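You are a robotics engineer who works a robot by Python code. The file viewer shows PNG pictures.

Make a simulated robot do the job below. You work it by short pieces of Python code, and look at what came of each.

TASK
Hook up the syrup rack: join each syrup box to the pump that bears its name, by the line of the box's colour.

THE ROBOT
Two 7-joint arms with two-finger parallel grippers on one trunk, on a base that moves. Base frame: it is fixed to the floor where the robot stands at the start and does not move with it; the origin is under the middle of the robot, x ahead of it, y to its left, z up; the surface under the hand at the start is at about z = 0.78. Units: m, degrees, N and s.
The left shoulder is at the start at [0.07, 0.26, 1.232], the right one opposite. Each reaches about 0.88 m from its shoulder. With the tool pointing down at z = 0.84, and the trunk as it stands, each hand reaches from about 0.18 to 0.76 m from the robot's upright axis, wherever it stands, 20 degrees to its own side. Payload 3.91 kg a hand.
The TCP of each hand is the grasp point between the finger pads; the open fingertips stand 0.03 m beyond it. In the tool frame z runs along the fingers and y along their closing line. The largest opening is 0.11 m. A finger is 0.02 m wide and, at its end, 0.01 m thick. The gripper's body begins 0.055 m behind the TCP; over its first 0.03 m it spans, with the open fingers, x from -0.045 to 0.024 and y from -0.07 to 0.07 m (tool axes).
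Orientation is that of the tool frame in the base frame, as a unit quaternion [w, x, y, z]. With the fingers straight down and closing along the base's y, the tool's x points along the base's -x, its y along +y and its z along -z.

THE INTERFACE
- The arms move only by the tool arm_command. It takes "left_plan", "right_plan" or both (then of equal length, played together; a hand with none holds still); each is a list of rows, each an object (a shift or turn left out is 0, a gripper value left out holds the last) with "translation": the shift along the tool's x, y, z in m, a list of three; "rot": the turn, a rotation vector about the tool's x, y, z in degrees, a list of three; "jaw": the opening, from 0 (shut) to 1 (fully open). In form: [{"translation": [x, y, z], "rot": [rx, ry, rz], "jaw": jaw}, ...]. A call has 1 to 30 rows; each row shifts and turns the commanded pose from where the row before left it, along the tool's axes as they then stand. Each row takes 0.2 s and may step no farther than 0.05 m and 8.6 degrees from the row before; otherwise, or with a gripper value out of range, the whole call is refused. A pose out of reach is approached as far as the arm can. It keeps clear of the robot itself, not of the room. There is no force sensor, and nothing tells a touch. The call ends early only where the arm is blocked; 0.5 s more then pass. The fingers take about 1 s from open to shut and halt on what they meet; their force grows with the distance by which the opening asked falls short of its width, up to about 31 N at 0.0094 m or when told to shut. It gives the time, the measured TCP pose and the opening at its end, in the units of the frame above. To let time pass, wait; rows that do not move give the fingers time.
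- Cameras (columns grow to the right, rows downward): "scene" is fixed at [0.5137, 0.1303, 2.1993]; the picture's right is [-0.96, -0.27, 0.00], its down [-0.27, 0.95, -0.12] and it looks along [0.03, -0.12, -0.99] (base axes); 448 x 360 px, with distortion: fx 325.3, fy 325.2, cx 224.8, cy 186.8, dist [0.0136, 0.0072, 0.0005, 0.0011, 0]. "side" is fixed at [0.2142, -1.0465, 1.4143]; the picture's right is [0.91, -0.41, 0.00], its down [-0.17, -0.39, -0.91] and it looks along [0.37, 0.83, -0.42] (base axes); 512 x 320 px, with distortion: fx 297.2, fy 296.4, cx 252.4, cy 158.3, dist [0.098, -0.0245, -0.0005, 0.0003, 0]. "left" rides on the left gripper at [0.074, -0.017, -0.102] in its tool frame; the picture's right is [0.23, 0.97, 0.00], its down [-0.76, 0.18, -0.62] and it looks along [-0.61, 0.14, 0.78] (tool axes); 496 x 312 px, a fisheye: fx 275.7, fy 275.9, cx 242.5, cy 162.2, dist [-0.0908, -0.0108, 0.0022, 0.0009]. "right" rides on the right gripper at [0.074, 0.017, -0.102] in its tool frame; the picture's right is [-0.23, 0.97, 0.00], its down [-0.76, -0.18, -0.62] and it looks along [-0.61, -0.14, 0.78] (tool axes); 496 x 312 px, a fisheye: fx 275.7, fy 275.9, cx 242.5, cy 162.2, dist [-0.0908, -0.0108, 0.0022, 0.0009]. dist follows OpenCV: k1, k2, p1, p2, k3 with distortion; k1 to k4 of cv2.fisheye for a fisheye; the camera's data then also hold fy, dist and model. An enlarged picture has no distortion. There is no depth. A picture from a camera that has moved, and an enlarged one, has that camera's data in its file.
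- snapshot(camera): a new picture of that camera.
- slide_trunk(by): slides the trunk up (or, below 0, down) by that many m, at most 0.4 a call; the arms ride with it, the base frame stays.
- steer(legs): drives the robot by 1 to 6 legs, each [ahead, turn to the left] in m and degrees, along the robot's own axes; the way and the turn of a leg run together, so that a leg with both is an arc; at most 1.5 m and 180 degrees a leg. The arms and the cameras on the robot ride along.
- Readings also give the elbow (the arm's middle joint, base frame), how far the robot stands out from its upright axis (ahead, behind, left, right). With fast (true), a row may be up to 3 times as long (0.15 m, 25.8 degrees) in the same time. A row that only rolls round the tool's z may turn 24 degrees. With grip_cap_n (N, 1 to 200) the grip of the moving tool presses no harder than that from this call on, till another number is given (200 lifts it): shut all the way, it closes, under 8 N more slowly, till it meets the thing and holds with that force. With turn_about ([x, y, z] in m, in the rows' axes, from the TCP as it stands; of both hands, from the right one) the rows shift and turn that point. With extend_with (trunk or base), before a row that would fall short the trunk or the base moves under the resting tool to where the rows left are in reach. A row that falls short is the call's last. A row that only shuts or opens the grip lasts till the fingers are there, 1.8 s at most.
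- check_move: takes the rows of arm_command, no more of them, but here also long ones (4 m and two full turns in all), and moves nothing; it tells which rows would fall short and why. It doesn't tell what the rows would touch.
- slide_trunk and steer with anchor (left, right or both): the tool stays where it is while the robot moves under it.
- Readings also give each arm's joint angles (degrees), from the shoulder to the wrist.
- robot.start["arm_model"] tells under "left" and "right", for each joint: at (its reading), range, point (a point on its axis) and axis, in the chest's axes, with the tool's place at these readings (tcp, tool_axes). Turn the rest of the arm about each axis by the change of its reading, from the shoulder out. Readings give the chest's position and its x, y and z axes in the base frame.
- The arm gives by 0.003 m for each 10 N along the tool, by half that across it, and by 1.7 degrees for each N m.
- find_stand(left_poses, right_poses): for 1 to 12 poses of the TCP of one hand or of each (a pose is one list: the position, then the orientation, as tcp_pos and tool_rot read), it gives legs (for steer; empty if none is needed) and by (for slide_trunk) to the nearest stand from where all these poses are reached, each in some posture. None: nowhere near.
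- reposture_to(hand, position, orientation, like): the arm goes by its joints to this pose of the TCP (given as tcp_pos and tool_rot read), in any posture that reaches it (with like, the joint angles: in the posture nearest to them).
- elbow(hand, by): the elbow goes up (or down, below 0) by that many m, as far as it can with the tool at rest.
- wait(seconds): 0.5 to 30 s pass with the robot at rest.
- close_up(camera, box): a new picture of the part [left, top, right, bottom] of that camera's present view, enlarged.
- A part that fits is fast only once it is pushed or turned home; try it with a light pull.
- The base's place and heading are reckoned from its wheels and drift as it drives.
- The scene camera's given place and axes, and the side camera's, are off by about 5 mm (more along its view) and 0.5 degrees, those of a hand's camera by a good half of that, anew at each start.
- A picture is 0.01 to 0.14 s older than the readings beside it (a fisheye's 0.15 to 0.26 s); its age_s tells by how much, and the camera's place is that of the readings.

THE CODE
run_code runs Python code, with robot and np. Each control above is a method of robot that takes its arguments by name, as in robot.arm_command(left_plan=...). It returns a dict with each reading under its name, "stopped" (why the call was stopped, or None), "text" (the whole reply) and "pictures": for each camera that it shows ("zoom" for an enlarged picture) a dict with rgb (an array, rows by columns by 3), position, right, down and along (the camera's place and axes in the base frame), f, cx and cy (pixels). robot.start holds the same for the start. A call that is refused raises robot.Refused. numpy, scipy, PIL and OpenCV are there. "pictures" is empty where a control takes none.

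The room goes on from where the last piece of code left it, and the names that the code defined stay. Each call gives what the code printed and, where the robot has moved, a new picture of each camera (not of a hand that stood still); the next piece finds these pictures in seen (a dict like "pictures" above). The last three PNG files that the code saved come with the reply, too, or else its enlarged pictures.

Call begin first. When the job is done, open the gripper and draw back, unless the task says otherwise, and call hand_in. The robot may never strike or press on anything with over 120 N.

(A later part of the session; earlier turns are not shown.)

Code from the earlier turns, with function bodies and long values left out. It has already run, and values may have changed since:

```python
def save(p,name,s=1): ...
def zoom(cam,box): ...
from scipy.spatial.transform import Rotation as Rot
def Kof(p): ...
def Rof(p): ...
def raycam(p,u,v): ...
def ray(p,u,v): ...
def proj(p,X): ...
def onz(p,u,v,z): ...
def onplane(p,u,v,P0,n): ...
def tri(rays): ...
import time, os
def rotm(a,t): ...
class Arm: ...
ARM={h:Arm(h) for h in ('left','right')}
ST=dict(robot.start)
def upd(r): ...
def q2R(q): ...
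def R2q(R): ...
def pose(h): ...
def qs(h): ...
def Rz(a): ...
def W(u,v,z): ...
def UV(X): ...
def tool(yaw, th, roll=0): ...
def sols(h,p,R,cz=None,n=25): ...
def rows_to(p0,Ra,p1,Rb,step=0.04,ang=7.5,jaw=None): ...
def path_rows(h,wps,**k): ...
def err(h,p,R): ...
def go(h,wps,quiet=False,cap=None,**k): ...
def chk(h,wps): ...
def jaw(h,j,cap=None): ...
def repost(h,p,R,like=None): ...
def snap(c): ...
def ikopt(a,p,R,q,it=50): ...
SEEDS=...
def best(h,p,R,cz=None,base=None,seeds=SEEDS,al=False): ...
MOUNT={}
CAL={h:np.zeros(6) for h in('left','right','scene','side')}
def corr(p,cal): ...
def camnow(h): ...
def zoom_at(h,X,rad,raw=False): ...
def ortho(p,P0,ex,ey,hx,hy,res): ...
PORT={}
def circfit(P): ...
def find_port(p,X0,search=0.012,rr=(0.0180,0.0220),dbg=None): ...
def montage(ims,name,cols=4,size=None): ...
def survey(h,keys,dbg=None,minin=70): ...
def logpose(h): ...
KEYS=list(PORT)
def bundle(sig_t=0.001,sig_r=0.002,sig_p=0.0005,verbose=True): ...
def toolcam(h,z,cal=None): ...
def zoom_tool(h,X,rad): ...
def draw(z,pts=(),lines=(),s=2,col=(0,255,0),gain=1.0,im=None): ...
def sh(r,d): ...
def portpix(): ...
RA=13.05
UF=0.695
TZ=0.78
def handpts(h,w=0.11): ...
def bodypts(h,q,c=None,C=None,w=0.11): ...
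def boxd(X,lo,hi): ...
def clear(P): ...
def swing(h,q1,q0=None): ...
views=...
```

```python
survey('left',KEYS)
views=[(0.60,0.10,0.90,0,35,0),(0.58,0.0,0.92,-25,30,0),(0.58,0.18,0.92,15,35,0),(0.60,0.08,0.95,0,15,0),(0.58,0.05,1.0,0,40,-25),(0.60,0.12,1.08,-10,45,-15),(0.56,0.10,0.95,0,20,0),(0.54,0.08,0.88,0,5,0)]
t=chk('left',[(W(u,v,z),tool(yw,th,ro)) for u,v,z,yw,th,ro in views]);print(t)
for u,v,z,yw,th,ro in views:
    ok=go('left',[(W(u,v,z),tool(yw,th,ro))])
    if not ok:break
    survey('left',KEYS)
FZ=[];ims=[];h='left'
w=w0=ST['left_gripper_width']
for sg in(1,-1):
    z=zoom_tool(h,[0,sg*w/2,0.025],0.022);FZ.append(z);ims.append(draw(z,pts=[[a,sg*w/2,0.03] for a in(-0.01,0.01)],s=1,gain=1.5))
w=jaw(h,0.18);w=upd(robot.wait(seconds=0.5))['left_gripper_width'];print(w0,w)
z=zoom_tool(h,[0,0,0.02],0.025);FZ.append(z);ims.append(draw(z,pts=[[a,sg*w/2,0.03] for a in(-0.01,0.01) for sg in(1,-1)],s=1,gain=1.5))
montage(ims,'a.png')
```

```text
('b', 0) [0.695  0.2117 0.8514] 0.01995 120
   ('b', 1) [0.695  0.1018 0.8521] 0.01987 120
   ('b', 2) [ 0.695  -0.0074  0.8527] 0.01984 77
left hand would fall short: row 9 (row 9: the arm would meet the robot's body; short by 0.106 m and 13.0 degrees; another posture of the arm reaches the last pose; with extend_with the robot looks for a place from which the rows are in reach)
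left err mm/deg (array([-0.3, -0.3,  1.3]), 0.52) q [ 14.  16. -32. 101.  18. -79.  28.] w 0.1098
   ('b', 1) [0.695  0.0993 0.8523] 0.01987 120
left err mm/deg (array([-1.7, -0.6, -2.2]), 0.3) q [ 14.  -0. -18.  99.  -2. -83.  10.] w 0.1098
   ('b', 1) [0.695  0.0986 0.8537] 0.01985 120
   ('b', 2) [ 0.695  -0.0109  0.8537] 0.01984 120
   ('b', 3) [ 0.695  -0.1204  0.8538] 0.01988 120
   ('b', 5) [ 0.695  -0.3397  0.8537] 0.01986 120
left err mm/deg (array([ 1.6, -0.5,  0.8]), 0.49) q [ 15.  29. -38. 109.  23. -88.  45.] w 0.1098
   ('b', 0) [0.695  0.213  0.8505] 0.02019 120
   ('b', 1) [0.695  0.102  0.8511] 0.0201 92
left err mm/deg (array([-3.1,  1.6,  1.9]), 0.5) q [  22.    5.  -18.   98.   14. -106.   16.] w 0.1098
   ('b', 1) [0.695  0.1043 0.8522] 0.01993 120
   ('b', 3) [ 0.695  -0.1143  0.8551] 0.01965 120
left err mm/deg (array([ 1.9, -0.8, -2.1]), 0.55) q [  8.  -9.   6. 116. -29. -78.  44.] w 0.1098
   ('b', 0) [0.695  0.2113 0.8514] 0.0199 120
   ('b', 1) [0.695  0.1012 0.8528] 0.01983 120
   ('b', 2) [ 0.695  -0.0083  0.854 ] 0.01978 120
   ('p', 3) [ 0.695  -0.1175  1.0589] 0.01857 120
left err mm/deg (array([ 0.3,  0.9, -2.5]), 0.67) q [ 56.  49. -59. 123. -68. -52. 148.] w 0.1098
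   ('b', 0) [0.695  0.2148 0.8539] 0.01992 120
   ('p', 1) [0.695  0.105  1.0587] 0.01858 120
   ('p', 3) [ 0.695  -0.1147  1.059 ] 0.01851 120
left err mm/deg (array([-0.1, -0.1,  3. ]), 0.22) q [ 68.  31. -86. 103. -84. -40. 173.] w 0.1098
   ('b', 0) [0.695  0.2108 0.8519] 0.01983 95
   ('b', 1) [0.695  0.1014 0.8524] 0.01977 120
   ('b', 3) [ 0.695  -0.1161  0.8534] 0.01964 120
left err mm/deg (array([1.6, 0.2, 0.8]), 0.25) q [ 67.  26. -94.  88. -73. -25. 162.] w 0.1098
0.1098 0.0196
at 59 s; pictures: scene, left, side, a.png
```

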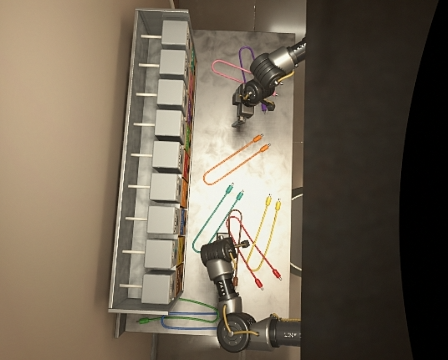

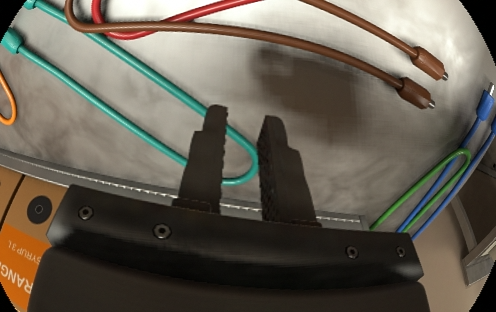

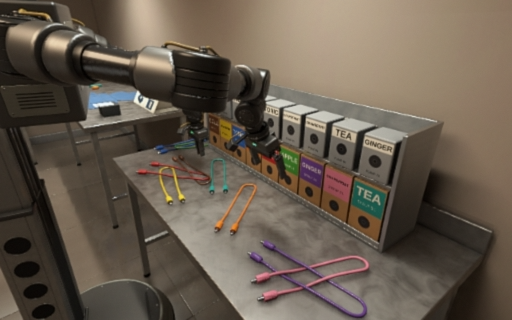

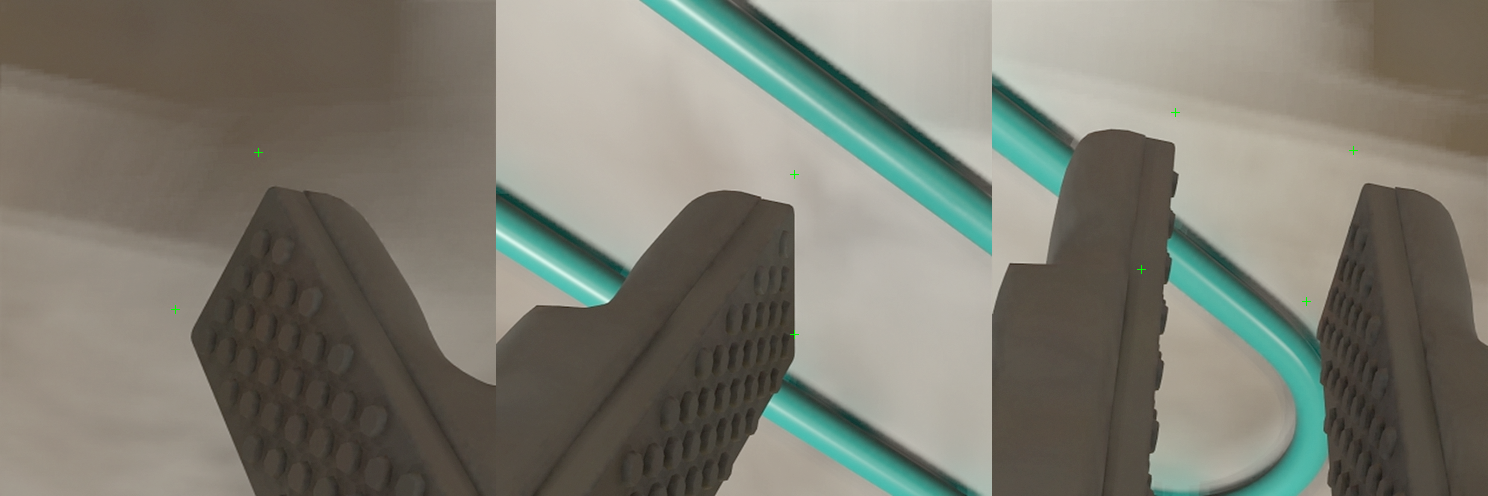

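```python
dw=(0.1098-0.0196)/2
print(tri([sh(ray(FZ[0],271,186),[0,-dw,0]),ray(FZ[2],372,183)]))
print(tri([sh(ray(FZ[1],298,206),[0,dw,0]),ray(FZ[2],182,142)]))
print(tri([sh(ray(FZ[0],191,338),[0,-dw,0]),ray(FZ[2],325,332)]))
jaw('left',1.0)
x,hs,pp,res=bundle(sig_t=0.001,sig_r=0.003,sig_p=0.0003)
```

```text
(array([0.0076, 0.0116, 0.0278]), [0.0001, 0.0001])
(array([ 0.0073, -0.0093,  0.0284]), [0.0001, 0.0001])
(array([-0.0117,  0.0115,  0.027 ]), [0.0003, 0.0003])
rack [13.1655  0.6921  0.2097  0.8512  0.6909  0.2098  1.056   0.1099  0.0199  0.0185]
cal ['left', 'right'] [[ 0.074  -1.9357 -2.6439 -0.1155  0.0496  3.6294]
 [-0.0409 -1.8745 -7.4309 -0.6009  5.9254 -2.774 ]]
views mm/mrad
 [[-0.6  0.7 -0.6 -1.6 -0.5 -0.7]
 [-0.1 -0.  -1.4  0.8  1.4  0.8]
 [ 1.8 -0.8  2.   1.   5.1 -1.3]
 [ 0.7  0.2  2.  -1.4 -4.4  0.7]
 [-1.2  0.7 -0.8 -0.5  0.   2.6]
 [-0.5 -0.9 -1.7  2.2 -2.6 -1.4]
 [-0.5 -1.6 -0.   1.   1.5  5.2]
 [ 0.9 -0.1  0.9  0.6  2.4  1.6]
 [-0.6  1.8 -0.7 -2.2 -2.2 -7.8]
 [-1.4  2.8 -0.5 -8.9 -0.2  3.6]
 [ 0.5  0.3 -0.6 -0.3 -1.2  0.1]
 [ 1.7  0.2 -0.1 -0.5  3.6  0.4]
 [ 1.4 -1.1 -0.4  1.3  1.7 -5.1]
 [-0.4  0.5  1.5 -1.4 -0.2 -1. ]
 [-1.6 -1.   1.1  1.5 -2.4  3.3]
 [ 0.4  0.1 -0.1  2.3  1.7  3.9]
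 [-1.7 -1.8  0.3  4.3 -2.  -2.9]
 [ 1.1 -0.1 -1.3  1.6 -0.9 -1.8]]
rms 0.5816436149643078 3.3915865784463297
ports [[-0.2, 0.1, -0.1], [-0.0, -0.0, -0.0], [-0.1, 0.2, -0.0], [-0.1, 0.2, 0.0], [0.1, 0.2, -0.0], [0.0, 0.1, 0.0], [0.2, -0.0, 0.0], [-0.0, -0.1, -0.1], [0.3, -0.3, -0.1], [0.1, -0.2, 0.0], [0.1, -0.4, 0.0], [-0.0, -0.4, -0.0], [-0.0, -0.3, 0.0], [-0.1, -0.3, 0.1], [-0.2, 0.1, 0.1], [-0.0, 0.0, -0.0], [-0.2, 0.4, 0.1], [0.1, 0.5, -0.0]]
at 61 s; pictures: scene, left, side
```

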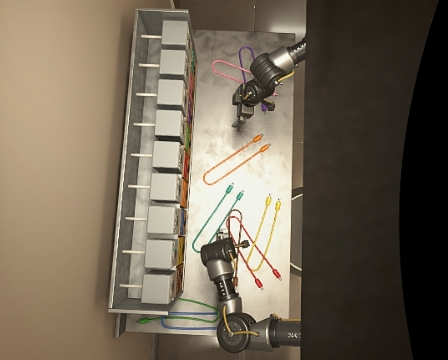

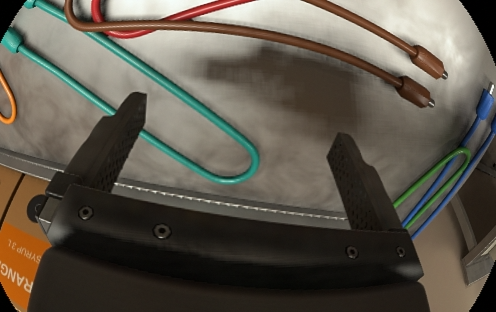

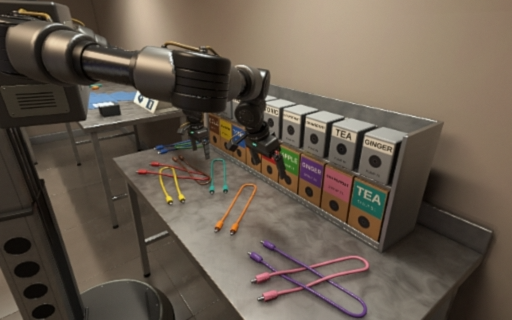

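```python
FING={'right':np.array([-0.0047,-0.0006,0.0327]),'left':np.array([-0.002,0.0011,0.0278])}
for k,h in enumerate(hs):
    rv=x[10+6*k+3:10+6*k+6]*0.7;t,M=MOUNT[h]
    c=M.T@(FING[h]-t);dt=M.T@(np.array([0,0,0.0278])-t)-Rot.from_rotvec(rv).as_matrix()@c
    CAL[h]=np.r_[dt,rv];print(h,CAL[h]*1000)
RA=13.15;EU,EV=W(1,0,0),W(0,1,0);UF=0.693
for i in range(9):
    PORT['b',i]=W(UF,0.21-0.11*i,0.8505);PORT['p',i]=W(UF-0.001,0.21-0.11*i,1.056)
def safe(h,wps,**k):
    t=chk(h,wps)
    if 'short' in t: print('CHECK',t);return False
    return go(h,wps,**k)
print(safe('left',[(W(0.52,0.18,1.02),tool(0,25))]))
Xo=np.array([0.457,-0.272,0.79]);print(UV(Xo))
Rv=tool(-60,-15);pv=Xo+[0,0,0.19]-Rv@MOUNT['right'][0]
print(UV(pv),chk('right',[(pv,Rv)]))
```

```text
left [-0.674  -1.7303 -1.372  -0.0808  0.0347  2.5406]
right [-1.0806 -0.6952 -6.7754 -0.4206  4.1478 -1.9418]
CHECK left hand would fall short: row 1 (row 1: joint 5, 7 at its end (1 is at the shoulder); short by 0.092 m and 11.0 degrees; another posture of the arm reaches the last pose; with extend_with the robot looks for a place from which the rows are in reach)
False
[ 0.3831 -0.3688  0.79  ]
[ 0.391  -0.4164  0.8618] every row is in reach
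at 61 s; pictures: scene, side
```

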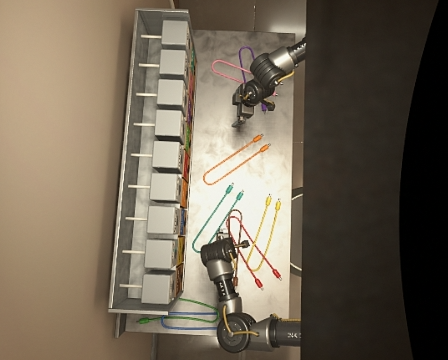

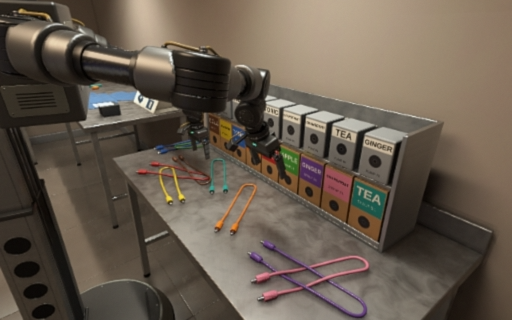

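```python
def park(h,p,R,minc=0.05,pick=0):
    b=best(h,p,R,al=True)
    b=[(m,q,swing(h,q)) for m,q in b]
    for m,q,s in b:print(m,q,s)
    b=[t for t in b if t[2][0].min()>minc]
    if not b:print('no safe swing');return False
    repost(h,p,R,b[pick][1]);return True
park('left',W(0.50,0.30,0.95),tool(0,35))
safe('right',[(pv,Rv)])
v1=zoom_at('right',Xo,0.05);save(v1,'a.png',2)
Rv2=tool(-60,10);pv2=Xo+[0,0,0.14]-Rv2@MOUNT['right'][0]-0.13*(Rz(RA-60)@[1,0,0]);print(UV(pv2))
safe('right',[(pv2,Rv2)])
v2=zoom_at('right',Xo,0.05);save(v2,'b.png',2)
```

```text
17 [ -2.  -0.  13. 127.  55. -90. -55.] (array([-0.013,  0.065,  0.144]), np.float64(1.36))
17 [ 46.  71. -82. 127. -38. -59. 129.] (array([0.077, 0.057, 0.381]), np.float64(1.38))
repost None (array([-0. ,  0.1, -0.2]), 0.23) [ 44.  71. -80. 127. -38. -59. 129.]
right err mm/deg (array([-1.5,  1.4,  0.8]), 0.17) q [ 64.  41. -91.  80. -70.  -1. 172.] w 0.1101
[ 0.3488 -0.3434  0.8419]
CHECK right hand would fall short: row 1 (row 1: joint 5, 7 at its end (1 is at the shoulder); short by 0.064 m and 19.0 degrees; another posture of the arm reaches the last pose; with extend_with the robot looks for a place from which the rows are in reach)
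at 65 s; pictures: scene, right, left, side, a.png, b.png
```

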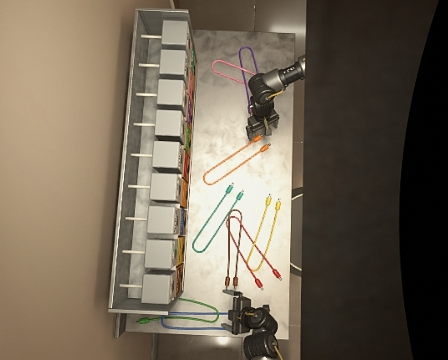

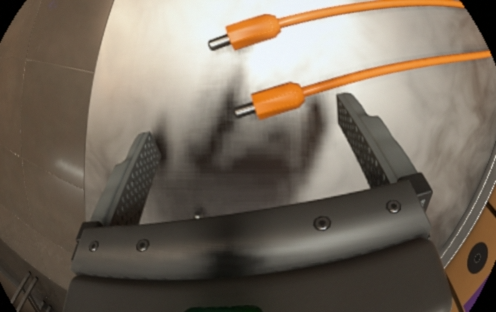

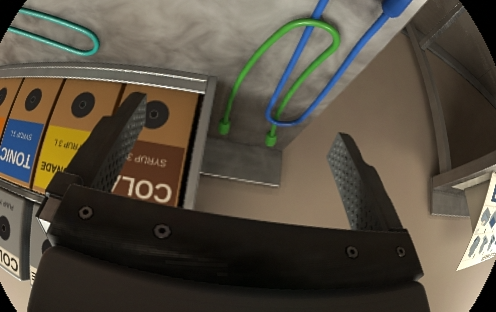

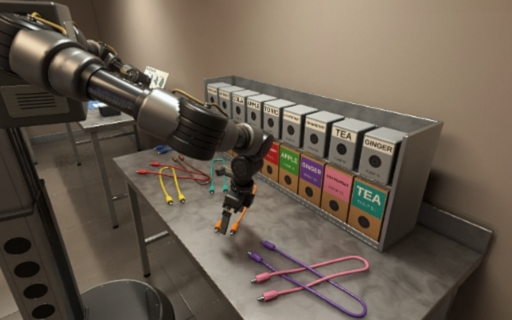

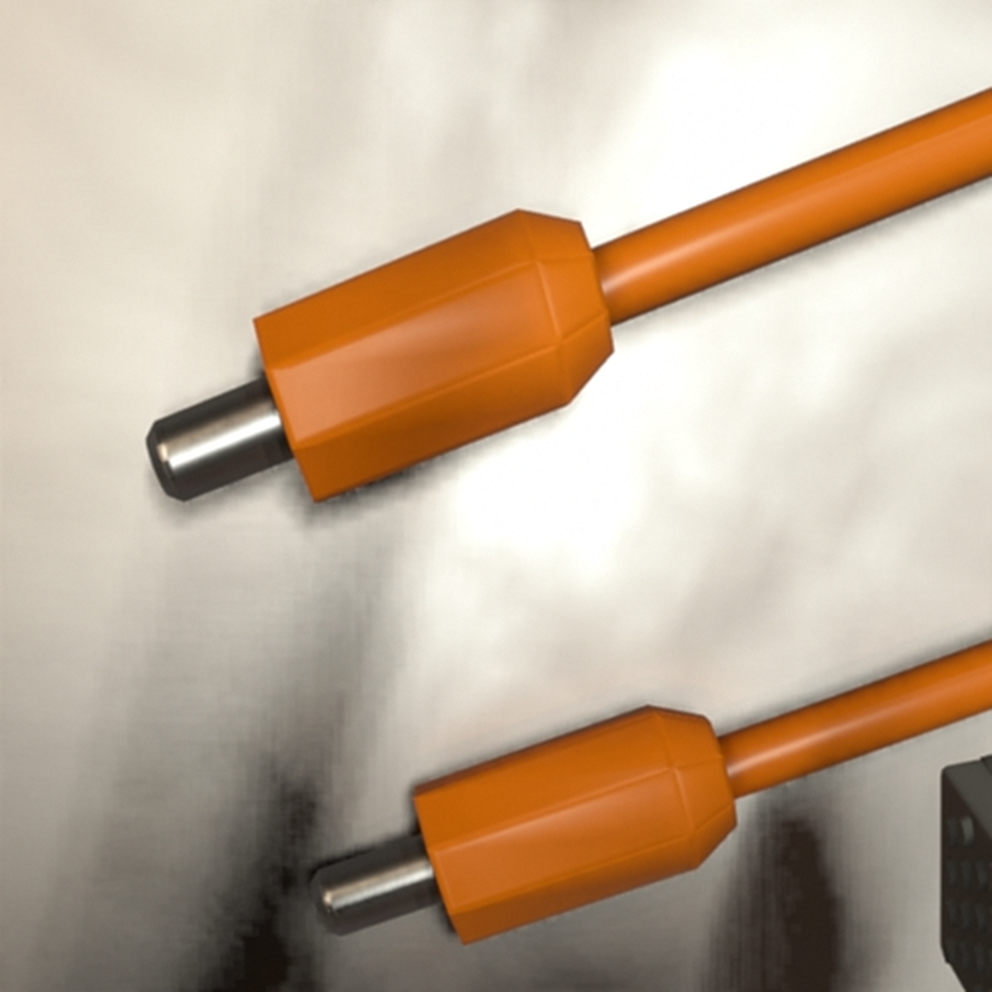

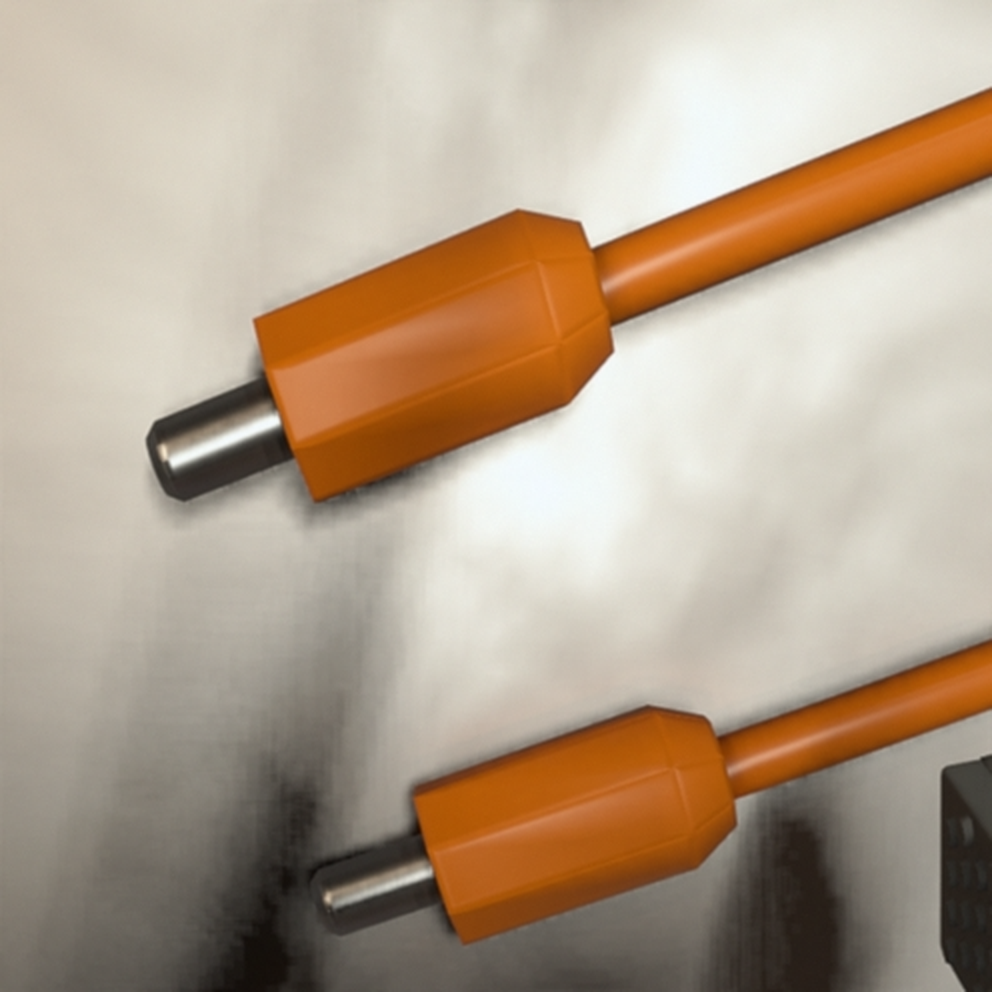

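```python
pv2=pv-0.10*(Rz(RA-60)@[1,0,0])+[0,0,0.0]
Rv2=tool(-35,-5)
pv2=Xo+[0,0,0.17]-Rv2@MOUNT['right'][0]-0.10*(Rz(RA-35)@[1,0,0]);print(UV(pv2))
if safe('right',[(pv2,Rv2)]):
    v2=zoom_at('right',Xo,0.055);save(v2,'b.png',2)
```

```text
[ 0.3447 -0.3627  0.8514]
right err mm/deg (array([-1.5, -0.3,  1.2]), 0.23) q [ 63.  40. -97.  99. -69. -19. 168.] w 0.1101
at 67 s; pictures: scene, right, side, b.png
```

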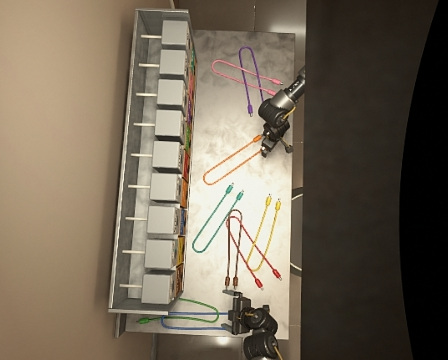

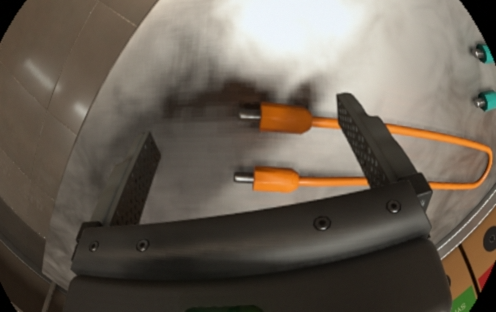

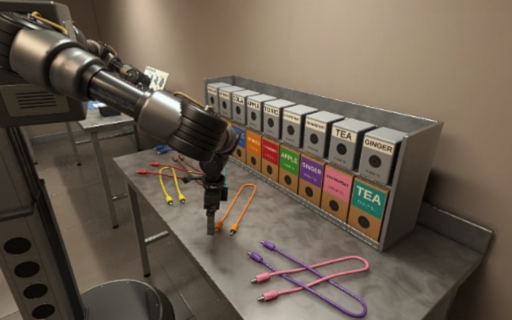

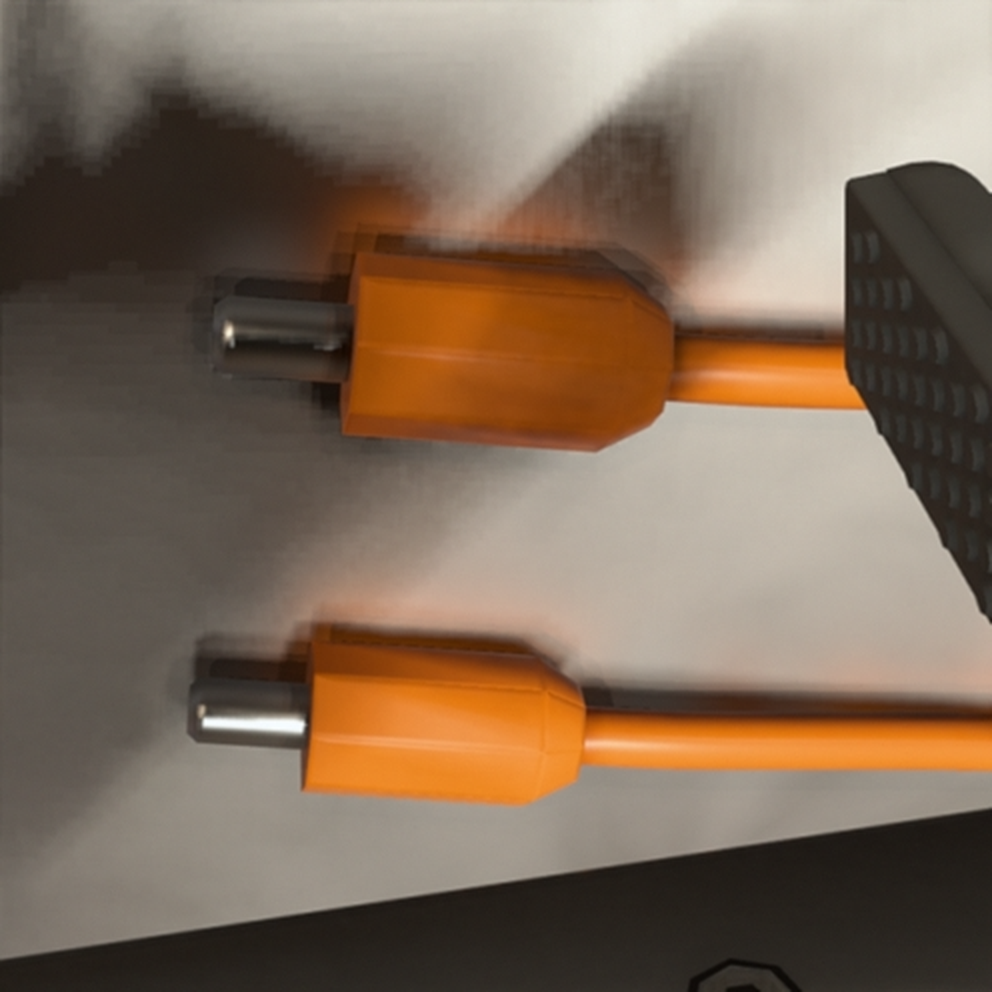

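```python
z=zoom('right',[462,40,496,115]);save(z,'a.png',2)
z=zoom('side',[160,188,195,210]);save(z,'b.png',2)
def h2(*a):return [(v+0.5)/2-0.5 for v in a]
for nm,a,b in[('A front near top',(268,368),(350,349)),('A pin tip',(158,463),(216,334)),('A rear ctr',(604,286),(672,368)),('B pin tip',(316,903),(189,711)),('B rear',(728,768),(583,738)),('B front ctr',(436,868),(306,715)),('A front ctr',(283,417),(348,342))]:
    X,e=tri([ray(v1,*h2(*a)),ray(v2,*h2(*b))]);print(nm,UV(X),e)
P=lambda *a:UV(onz(v1,*h2(*a),0.791))
for nm,a,b in[('width',(255,319),(317,501)),('prism',(255,319),(519,209)),('prism',(317,501),(569,403)),('rear w',(581,222),(613,349)),('pin w',(210,399),(238,479)),('pin l',(158,463),(283,417)),('body',(283,417),(604,286)),('cable',(700,207),(727,285))]:
    print(nm,np.linalg.norm(P(*a)-P(*b)))
print(v1['position'],v1['f'])
```

```text
A front near top [ 0.3553 -0.3606  0.7972] [0.0014, 0.0014]
A pin tip [ 0.3451 -0.3731  0.7884] [0.0007, 0.0007]
A rear ctr [ 0.3881 -0.3405  0.7865] [0.0002, 0.0002]
B pin tip [ 0.3778 -0.4157  0.7909] [0.0002, 0.0002]
B rear [ 0.4212 -0.3841  0.7882] [0.0002, 0.0002]
B front ctr [ 0.3911 -0.4071  0.788 ] [0.0, 0.0]
A front ctr [ 0.3576 -0.364   0.7868] [0.0005, 0.0005]
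width 0.01953547943720685
prism 0.030329363370858422
prism 0.029947952350242144
rear w 0.012710128993068932
pin w 0.008694964711884091
pin l 0.015182054305818876
body 0.03734444203273511
cable 0.008034919829553606
[ 0.4525 -0.2688  0.9869] 784.9
at 67 s; pictures: a.png, b.png
```

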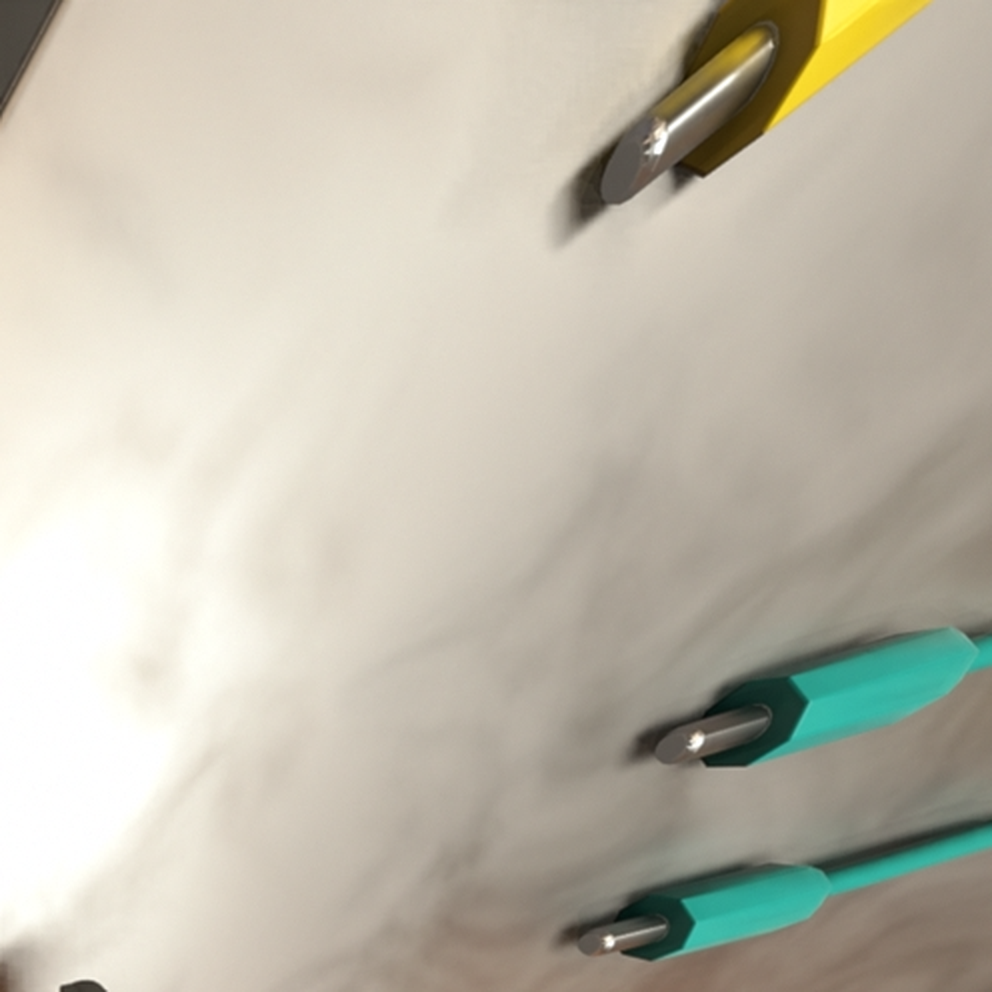

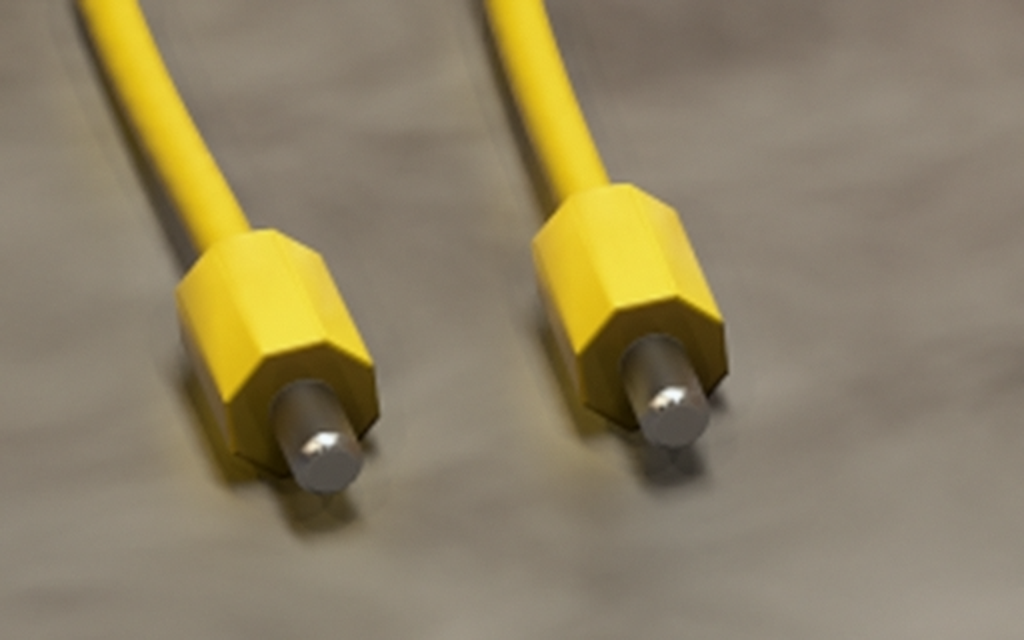

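```python
from scipy.spatial.transform import Slerp
TH=33.0;PZ=0.7895
def dens(wps,step=0.05,ang=15):
    out=[wps[0]]
    for (p0,Ra),(p1,Rb) in zip(wps[:-1],wps[1:]):
        rv=Rot.from_matrix(Ra.T@Rb).as_rotvec();n=max(1,int(np.ceil(max(np.linalg.norm(p1-p0)/step,np.degrees(np.linalg.norm(rv))/ang))))
        out+=[(p0+(p1-p0)*i/n,Ra@Rot.from_rotvec(rv*i/n).as_matrix()) for i in range(1,n+1)]
    return out
def follow(h,q,wps,cz=None,base=None):
    c=np.array(ST['chest position'],float).copy();C=np.array(ST['chest axes']).T
    if base is not None: c[:2]=base[:2];C=Rz(base[2])
    if cz is not None:c[2]=cz
    ms=[];Q=[];cl=[]
    for p,R in dens(wps):
        q2,m=ikopt(ARM[h],C.T@(p-c),C.T@R,q,it=3)
        if m<0 or np.abs(q2-q).max()>70:return -1,len(ms),Q,0
        q=q2;ms.append(m);Q.append(q);cl.append(clear(bodypts(h,q,c,C,0.03)[-9:])[0])
    return round(min(ms)),len(ms),Q,round(min(cl),3)
def plan(h,wps,czs=(1.25,1.34,1.42),base=None,show=True):
    out=[]
    for cz in czs:
        for m,q in best(h,*wps[0],cz=cz,base=base,al=True):
            f=follow(h,q,wps,cz,base)
            if f[0]>0:out.append((f[0],cz,q,f[2][-1].round(),f[3]))
    out.sort(key=lambda t:-t[0])
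    if show:
        for o in out[:5]:print(h,*o)
        if not out:print(h,'no plan')
    return out
def gofs(th):
    # TCP relative to the plug's front-face centre, in (forward, up)
    t=np.radians(th);up=0.028*np.cos(t)+0.01*np.sin(t)+0.0022-0.0097
    fw=-(0.028*np.sin(t)+0.01*np.cos(t)+0.005);return fw,up
print(gofs(TH))
def grasp(F,yaw,th=TH,dz=0):
    fw,up=gofs(th);return np.array(F)+Rz(RA+yaw)@[fw,0,up+dz],tool(yaw,th)
def turn(F0,y0,F1,y1,th=TH):
    n=max(1,int(np.ceil(abs(y1-y0)/20)));F0=np.array(F0);F1=np.array(F1)
    return [grasp(F0+(F1-F0)*i/n,y0+(y1-y0)*i/n,th) for i in range(1,n+1)]
def pickpath(F,yaw,key,yend=0,lift=0.08,th=TH):
    Fl=F+[0,0,lift];G=PORT[key]-0.08*EU+[0,0,0.02]
    return [grasp(F,yaw,th,0.06),grasp(F,yaw,th),grasp(Fl,yaw,th)]+turn(Fl,yaw,G,yend,th)+[grasp(PORT[key],0,th)]
FA=W(0.3576,-0.364,PZ);FB=W(0.3911,-0.4071,PZ)
for ye in(0,-360):
    print(ye);plan('right',pickpath(FA,-143,('b',3),ye))
```

```text
(np.float64(-0.028636598659875), np.float64(0.021429166252622145))
0
right no plan
-360
right 9 1.25 [  95.    7. -136.   90.  -74.   21.  -65.] [ 64.  -2. -71.  57. -53. -49. 106.] 0.058
right 9 1.34 [  82.    5. -136.   75.  -74.   16.  -71.] [ 54.  -5. -67.  46. -31. -47.  81.] 0.058
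at 67 s; pictures: none, as the robot has not moved
```

```python
t=time.time()
for h,pts in(('right',[(0.36,-0.36),(0.5,-0.55),(0.45,-0.15)]),('left',[(0.36,0.2),(0.48,0.35),(0.45,-0.05)])):
  for u,v in pts:
    for cz in(1.25,1.42):
      row=[]
      for yaw in range(-180,180,30):
        b=best(h,*grasp(W(u,v,PZ),yaw),cz=cz)
        row.append('%3d/%4d'%(b[0],b[1][6]) if b[0]>0 else '   --   ')
      print(h[0],u,v,cz,' '.join(row))
print(time.time()-t)
```

```text
r 0.36 -0.36 1.25  13/ -50  10/ -65   9/ -76   7/ -86   5/ 100  17/  70  17/ 100  24/  72  35/  50  37/  26  29/   0  19/ -27
r 0.36 -0.36 1.42  21/-147  21/-148  13/ 121  19/ 113  32/ 100  49/  70  48/  61  54/  49  57/  32  44/   8  27/ -18  21/ 147
r 0.5 -0.55 1.25    --       --     16/  67  16/  90  29/  79  42/  53  52/  90  50/  62  39/  30    --       --       --   
r 0.5 -0.55 1.42    --       --       --     27/ 105  49/ 100  59/  88  52/  72  27/ -97    --       --       --       --   
r 0.45 -0.15 1.25    --      1/-130    --       --       --     12/  88  29/  41  32/ 103  40/  72  40/  47  33/  19  16/ -14
r 0.45 -0.15 1.42    --       --       --      6/ 135  19/ 118  30/  99  40/  67  46/  55  46/  42  37/  23  13/-109    --   
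l 0.36 0.2 1.25  22/ -14  29/   4  28/  24  19/  41  10/  53   5/  42   3/ 132   1/ 122   1/ -53   8/ -51  13/ -43  17/ -31
l 0.36 0.2 1.42  26/ -34  35/ -15  47/   5  50/  23  42/  38  38/  46  39/  28  25/ 132  14/ 130   9/ -76  13/ -65  19/ -51
l 0.48 0.35 1.25  13/ -53  20/ -31  30/  -3  45/  27  37/  54  25/  77  18/ 103  18/  55   7/  97   8/ -88  10/ -79  11/ -68
l 0.48 0.35 1.42  20/ 136  20/-141  34/ -10  56/  16  68/  42  56/  64  49/  83  49/  97  34/  95  21/ 109  15/ -99  21/-151
l 0.45 -0.05 1.25  19/ -14  32/  18  39/  45  36/  69  28/  98  26/  34  12/  87    --       --       --       --       --   
l 0.45 -0.05 1.42    --     17/   3  39/  21  49/  39  49/  51  43/  61  34/  89  23/ 114  12/ 131    --       --       --   
25.23442792892456
at 67 s; pictures: none, as the robot has not moved
```

```python
SEEDS+= [[100,10,-130,80,-60,20,-100],[60,20,-90,70,-60,10,170],[60,20,-90,70,-60,10,-160],[20,40,60,80,60,-20,0],[20,40,60,80,60,-20,-120],[20,40,60,80,60,-20,120],[10,20,0,80,30,-110,100],[10,20,0,80,-30,-110,-100]]
for F in(FA,FB):
  print(best('right',*grasp(F,-143),cz=1.42,al=True))
  for ye in(0,-360):
    Fl=F+[0,0,0.1];G=W(0.5,-0.25,0.89)
    w_=[grasp(F,-143,TH,0.06),grasp(F,-143),grasp(Fl,-143)]+turn(Fl,-143,G,ye)
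    print(ye);plan('right',w_,czs=(1.34,1.42))
```

```text
[(17, array([  36.,    3.,  -24.,   31.,  -67.,  -93., -149.])), (12, array([  26.,    2.,  -41.,   48.,   42., -103.,  119.])), (4, array([ 52., -19.,  92.,  28.,  69.,  24.,  35.])), (3, array([  56.,   -8., -144.,   23.,  -72.,   22.,  -95.]))]
0
right no plan
-360
right 9 1.34 [  82.    5. -136.   75.  -74.   16.  -71.] [ 64.  29. -95. 108. -54. -55. 137.] 0.099
right 3 1.42 [  69.    2. -134.   54.  -75.   12.  -82.] [ 37.  30. -73.  97. -31. -59.  92.] 0.096
[(20, array([ 32.,   1., -31.,  37.,  27., -95., 125.])), (13, array([ 57., -10., 127.,  24.,  46.,  51.,   9.])), (6, array([  44.,    3.,  -33.,   16.,  -50.,  -80., -166.]))]
0
right no plan
-360
right 5 1.34 [  81.    6. -137.   62.  -76.   18.  -84.] [ 65.  29. -97. 108. -54. -54. 138.] 0.072
at 67 s; pictures: none, as the robot has not moved
```

```python
def carry(F,yaw,G,yend,lift=0.07,thm=5,th=TH):
    # from plug lying at F,yaw to plug front at G, heading yend; tool tilt thm on the way
    p0,R0_=grasp(F,yaw,th);p1,_=grasp(G,yend,th);pl=p0+[0,0,lift]
    w=[(p0+[0,0,0.02],R0_),(pl,tool(yaw,thm))]
    n=max(1,int(np.ceil(abs(yend-yaw)/20)))
    for i in range(1,n+1):
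        s=i/n;w.append((pl+(p1-pl)*s,tool(yaw+(yend-yaw)*s,thm+(th-thm)*max(0,1-abs((1-s)*(yend-yaw))/70))))
    return w
for F in(FA,FB):
  for ye in(0,-360):
    G=W(0.52,-0.2,0.87)
    w_=[grasp(F,-143,TH,0.04),grasp(F,-143)]+carry(F,-143,G,ye)+[grasp(PORT['b',3],0)]
    print(ye);plan('right',w_,czs=(1.30,1.36,1.42))
```

```text
0
right no plan
-360
right 10 1.3 [  85.    6. -136.   79.  -74.   16.  -69.] [ 56.  -3. -65.  53. -39. -52.  87.] 0.058
right 9 1.36 [  76.    4. -135.   66.  -75.   13.  -76.] [ 53.  -6. -68.  41. -27. -44.  78.] 0.058
0
right no plan
-360
right 7 1.3 [  84.    6. -138.   67.  -76.   19.  -81.] [ 56.  -3. -65.  53. -39. -52.  87.] 0.058
right 7 1.36 [  74.    3. -136.   51.  -76.   17.  -89.] [ 52.  -6. -67.  42. -27. -45.  77.] 0.058
at 67 s; pictures: none, as the robot has not moved
```

```python
F=FB;G=W(0.52,-0.25,0.87)
w_=[grasp(F,-143,TH,0.04),grasp(F,-143)]+carry(F,-143,G,0)+[grasp(PORT['b',4],0)]
for m,q in best('right',*w_[0],cz=1.42,al=True):
    f=follow('right',q,w_,1.42);print(m,q,f[:2],len(dens(w_)))
    for qq in f[2]:print('    ',qq.round())
```

```text
14 [  43.    5.  -22.   25.  -70.  -93. -150.] (-1, 5) 25
     [  43.    5.  -22.   25.  -70.  -93. -150.]
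     [  44.    4.  -33.   17.  -49.  -81. -167.]
     [  43.    5.  -29.   22.  -61.  -86. -157.]
     [  28.    5.    2.   54.  -72. -103. -161.]
     [  23.   -2.   23.   70.  -80. -105. -171.]
9 [  32.    4.  -41.   46.   46. -106.  110.] (9, 25) 25
     [  32.    4.  -41.   46.   46. -106.  110.]
     [ 32.   1. -31.  37.  26. -95. 125.]
     [ 32.   1. -36.  39.  43. -99. 111.]
     [  22.    8.  -26.   68.   29. -103.  119.]
     [  14.    5.   -9.   83.   19. -101.  119.]
     [  15.    5.  -11.   83.   19. -100.  111.]
     [  15.    4.  -11.   83.   16. -100.  106.]
     [ 15.   4. -13.  83.  16. -99.  98.]
     [ 15.   4. -14.  83.  16. -99.  90.]
     [ 15.   3. -15.  83.  17. -98.  83.]
     [ 16.   3. -16.  83.  17. -98.  74.]
     [ 16.   2. -17.  83.  17. -97.  66.]
     [ 16.   2. -18.  82.  17. -96.  58.]
     [ 16.   3. -22.  83.  15. -94.  56.]
     [ 16.   5. -23.  85.   0. -92.  62.]
     [ 17.   7. -23.  85. -26. -88.  79.]
     [ 18.  10. -28.  86. -31. -84.  81.]
     [ 20.  14. -36.  87. -35. -78.  83.]
     [ 24.  19. -45.  88. -35. -72.  85.]
     [ 34.  25. -65.  89. -35. -61.  95.]
     [ 39.  27. -75.  90. -26. -55.  89.]
     [ 42.  22. -76.  80. -27. -50.  88.]
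     [ 45.  17. -75.  68. -27. -45.  86.]
     [ 49.  10. -77.  53. -26. -37.  84.]
     [ 48.  -1. -57.  31. -20. -33.  58.]
6 [ 60. -17. 107.  35.  63.  34.  20.] (-1, 4) 25
     [ 60. -17. 107.  35.  63.  34.  20.]
     [ 57. -10. 127.  24.  46.  51.  10.]
     [ 58. -12. 115.  25.  59.  43.  20.]
     [ 45. -22.  55.  49.  80. -22.  28.]
at 67 s; pictures: none, as the robot has not moved
```

```python
def trunk(cz,anchor=None):
    d=cz-ST['chest position'][2]
    if abs(d)<0.004:return
    kw=dict(by=float(d))
    if anchor:kw['anchor']=anchor
    r=upd(robot.slide_trunk(**kw));print('trunk',r['stopped'],ST['chest position'],ST['trunk travel left (down, up)'])
trunk(1.42)
jaw('right',0.42)
p,R=grasp(FB,-143,TH,0.07);R=tool(-143,22)
b=best('right',p,R,al=True)
for m,q in b:print(m,q,swing('right',q))
```

```text
trunk None [-0.0, -0.0004, 1.4197] [-0.93, 0.01]
15 [  72.   13. -126.   59.  -69.    4.  -88.] (array([0.134, 0.048, 0.491]), np.float64(1.44))
6 [  22.    9.  -24.   72.   15. -109.  132.] (array([0.032, 0.066, 0.408]), np.float64(1.43))
1 [  28.    0.   10.   58.  -71. -114. -166.] (array([0.048, 0.067, 0.469]), np.float64(1.43))
at 69 s; pictures: scene, right, left, side
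```

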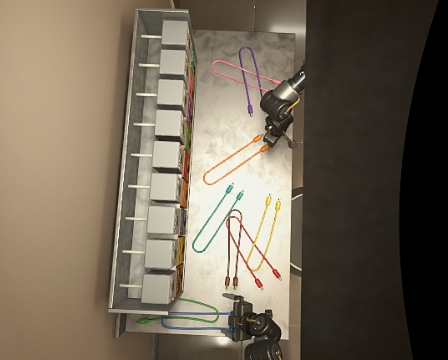

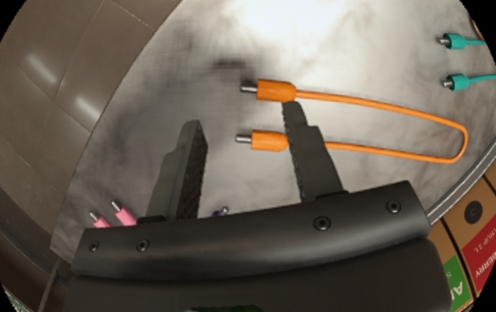

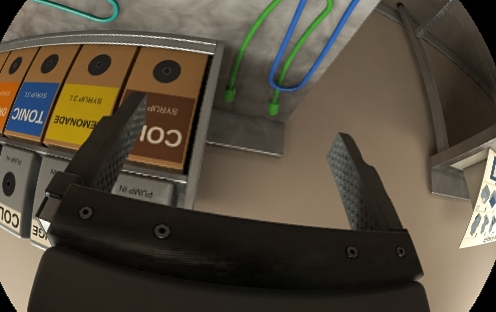

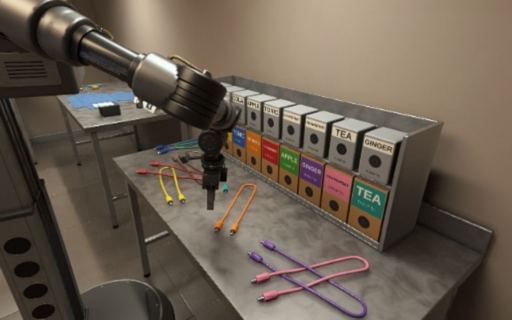

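```python
def elbow(h,by):
    r=upd(robot.elbow(hand=h,by=float(by)));print('elbow',r['stopped'],qs(h).round(),ST[h+'_elbow'])
safe('right',[(W(0.42,-0.39,0.875),tool(-20,0))])
elbow('right',-0.25)
p,R=grasp(FB,-143,TH,0.05)
w_=[(W(0.42,-0.39,0.875),tool(-80,0)),(W(0.42,-0.39,0.87),tool(-143,5)),(p,R),grasp(FB,-143)]+carry(FB,-143,W(0.52,-0.25,0.87),0)
print(chk('right',w_))
```

```text
right err mm/deg (array([ 2. , -0.6,  0.7]), 0.41) q [  62.   33. -100.   76.  -60.  -16.  138.] w 0.0458
elbow None [ 37.  27. -43.  69. -83. -47. 116.] [0.3, -0.4131, 1.1568]
right hand would fall short: row 4, 5, 6, 7, 8 (row 4: joint 5, 7 at its end (1 is at the shoulder); short by 0.001 m and 23.0 degrees; another posture of the arm reaches the last pose; with extend_with the robot looks for a place from which the rows are in reach)
at 72 s; pictures: scene, right, side
```

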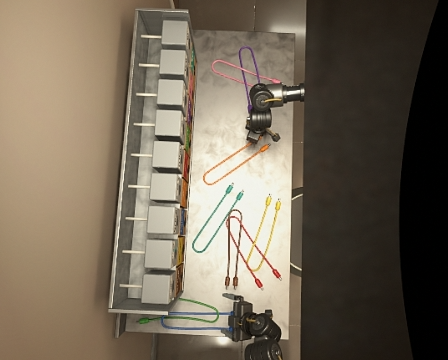

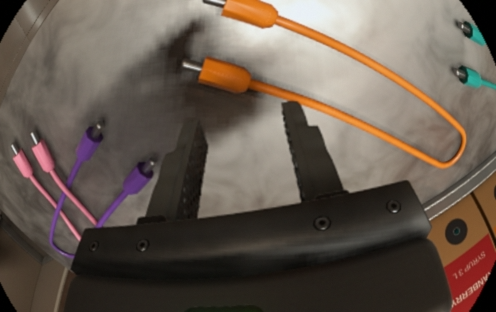

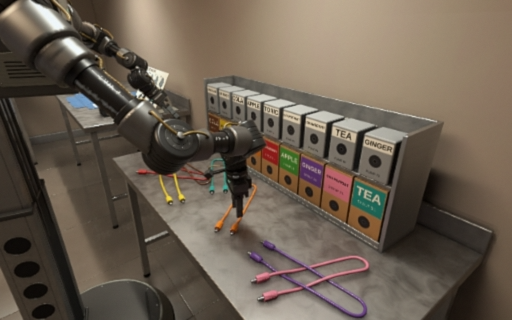

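```python
safe('right',[(W(0.50,-0.39,0.87),tool(-20,38))])
elbow('right',-0.25)
print(chk('right',[(W(0.45,-0.39,0.875),tool(-30,10))]+w_))
```

```text
right err mm/deg (array([ 0.7,  0.8, -1.2]), 0.56) q [ 32.  34. -67.  82. -10. -52.  84.] w 0.0458
elbow None [  8.   8. -13.  83.   6. -53.  15.] [0.1552, -0.302, 1.0531]
every row is in reach
at 76 s; pictures: scene, right, side
```

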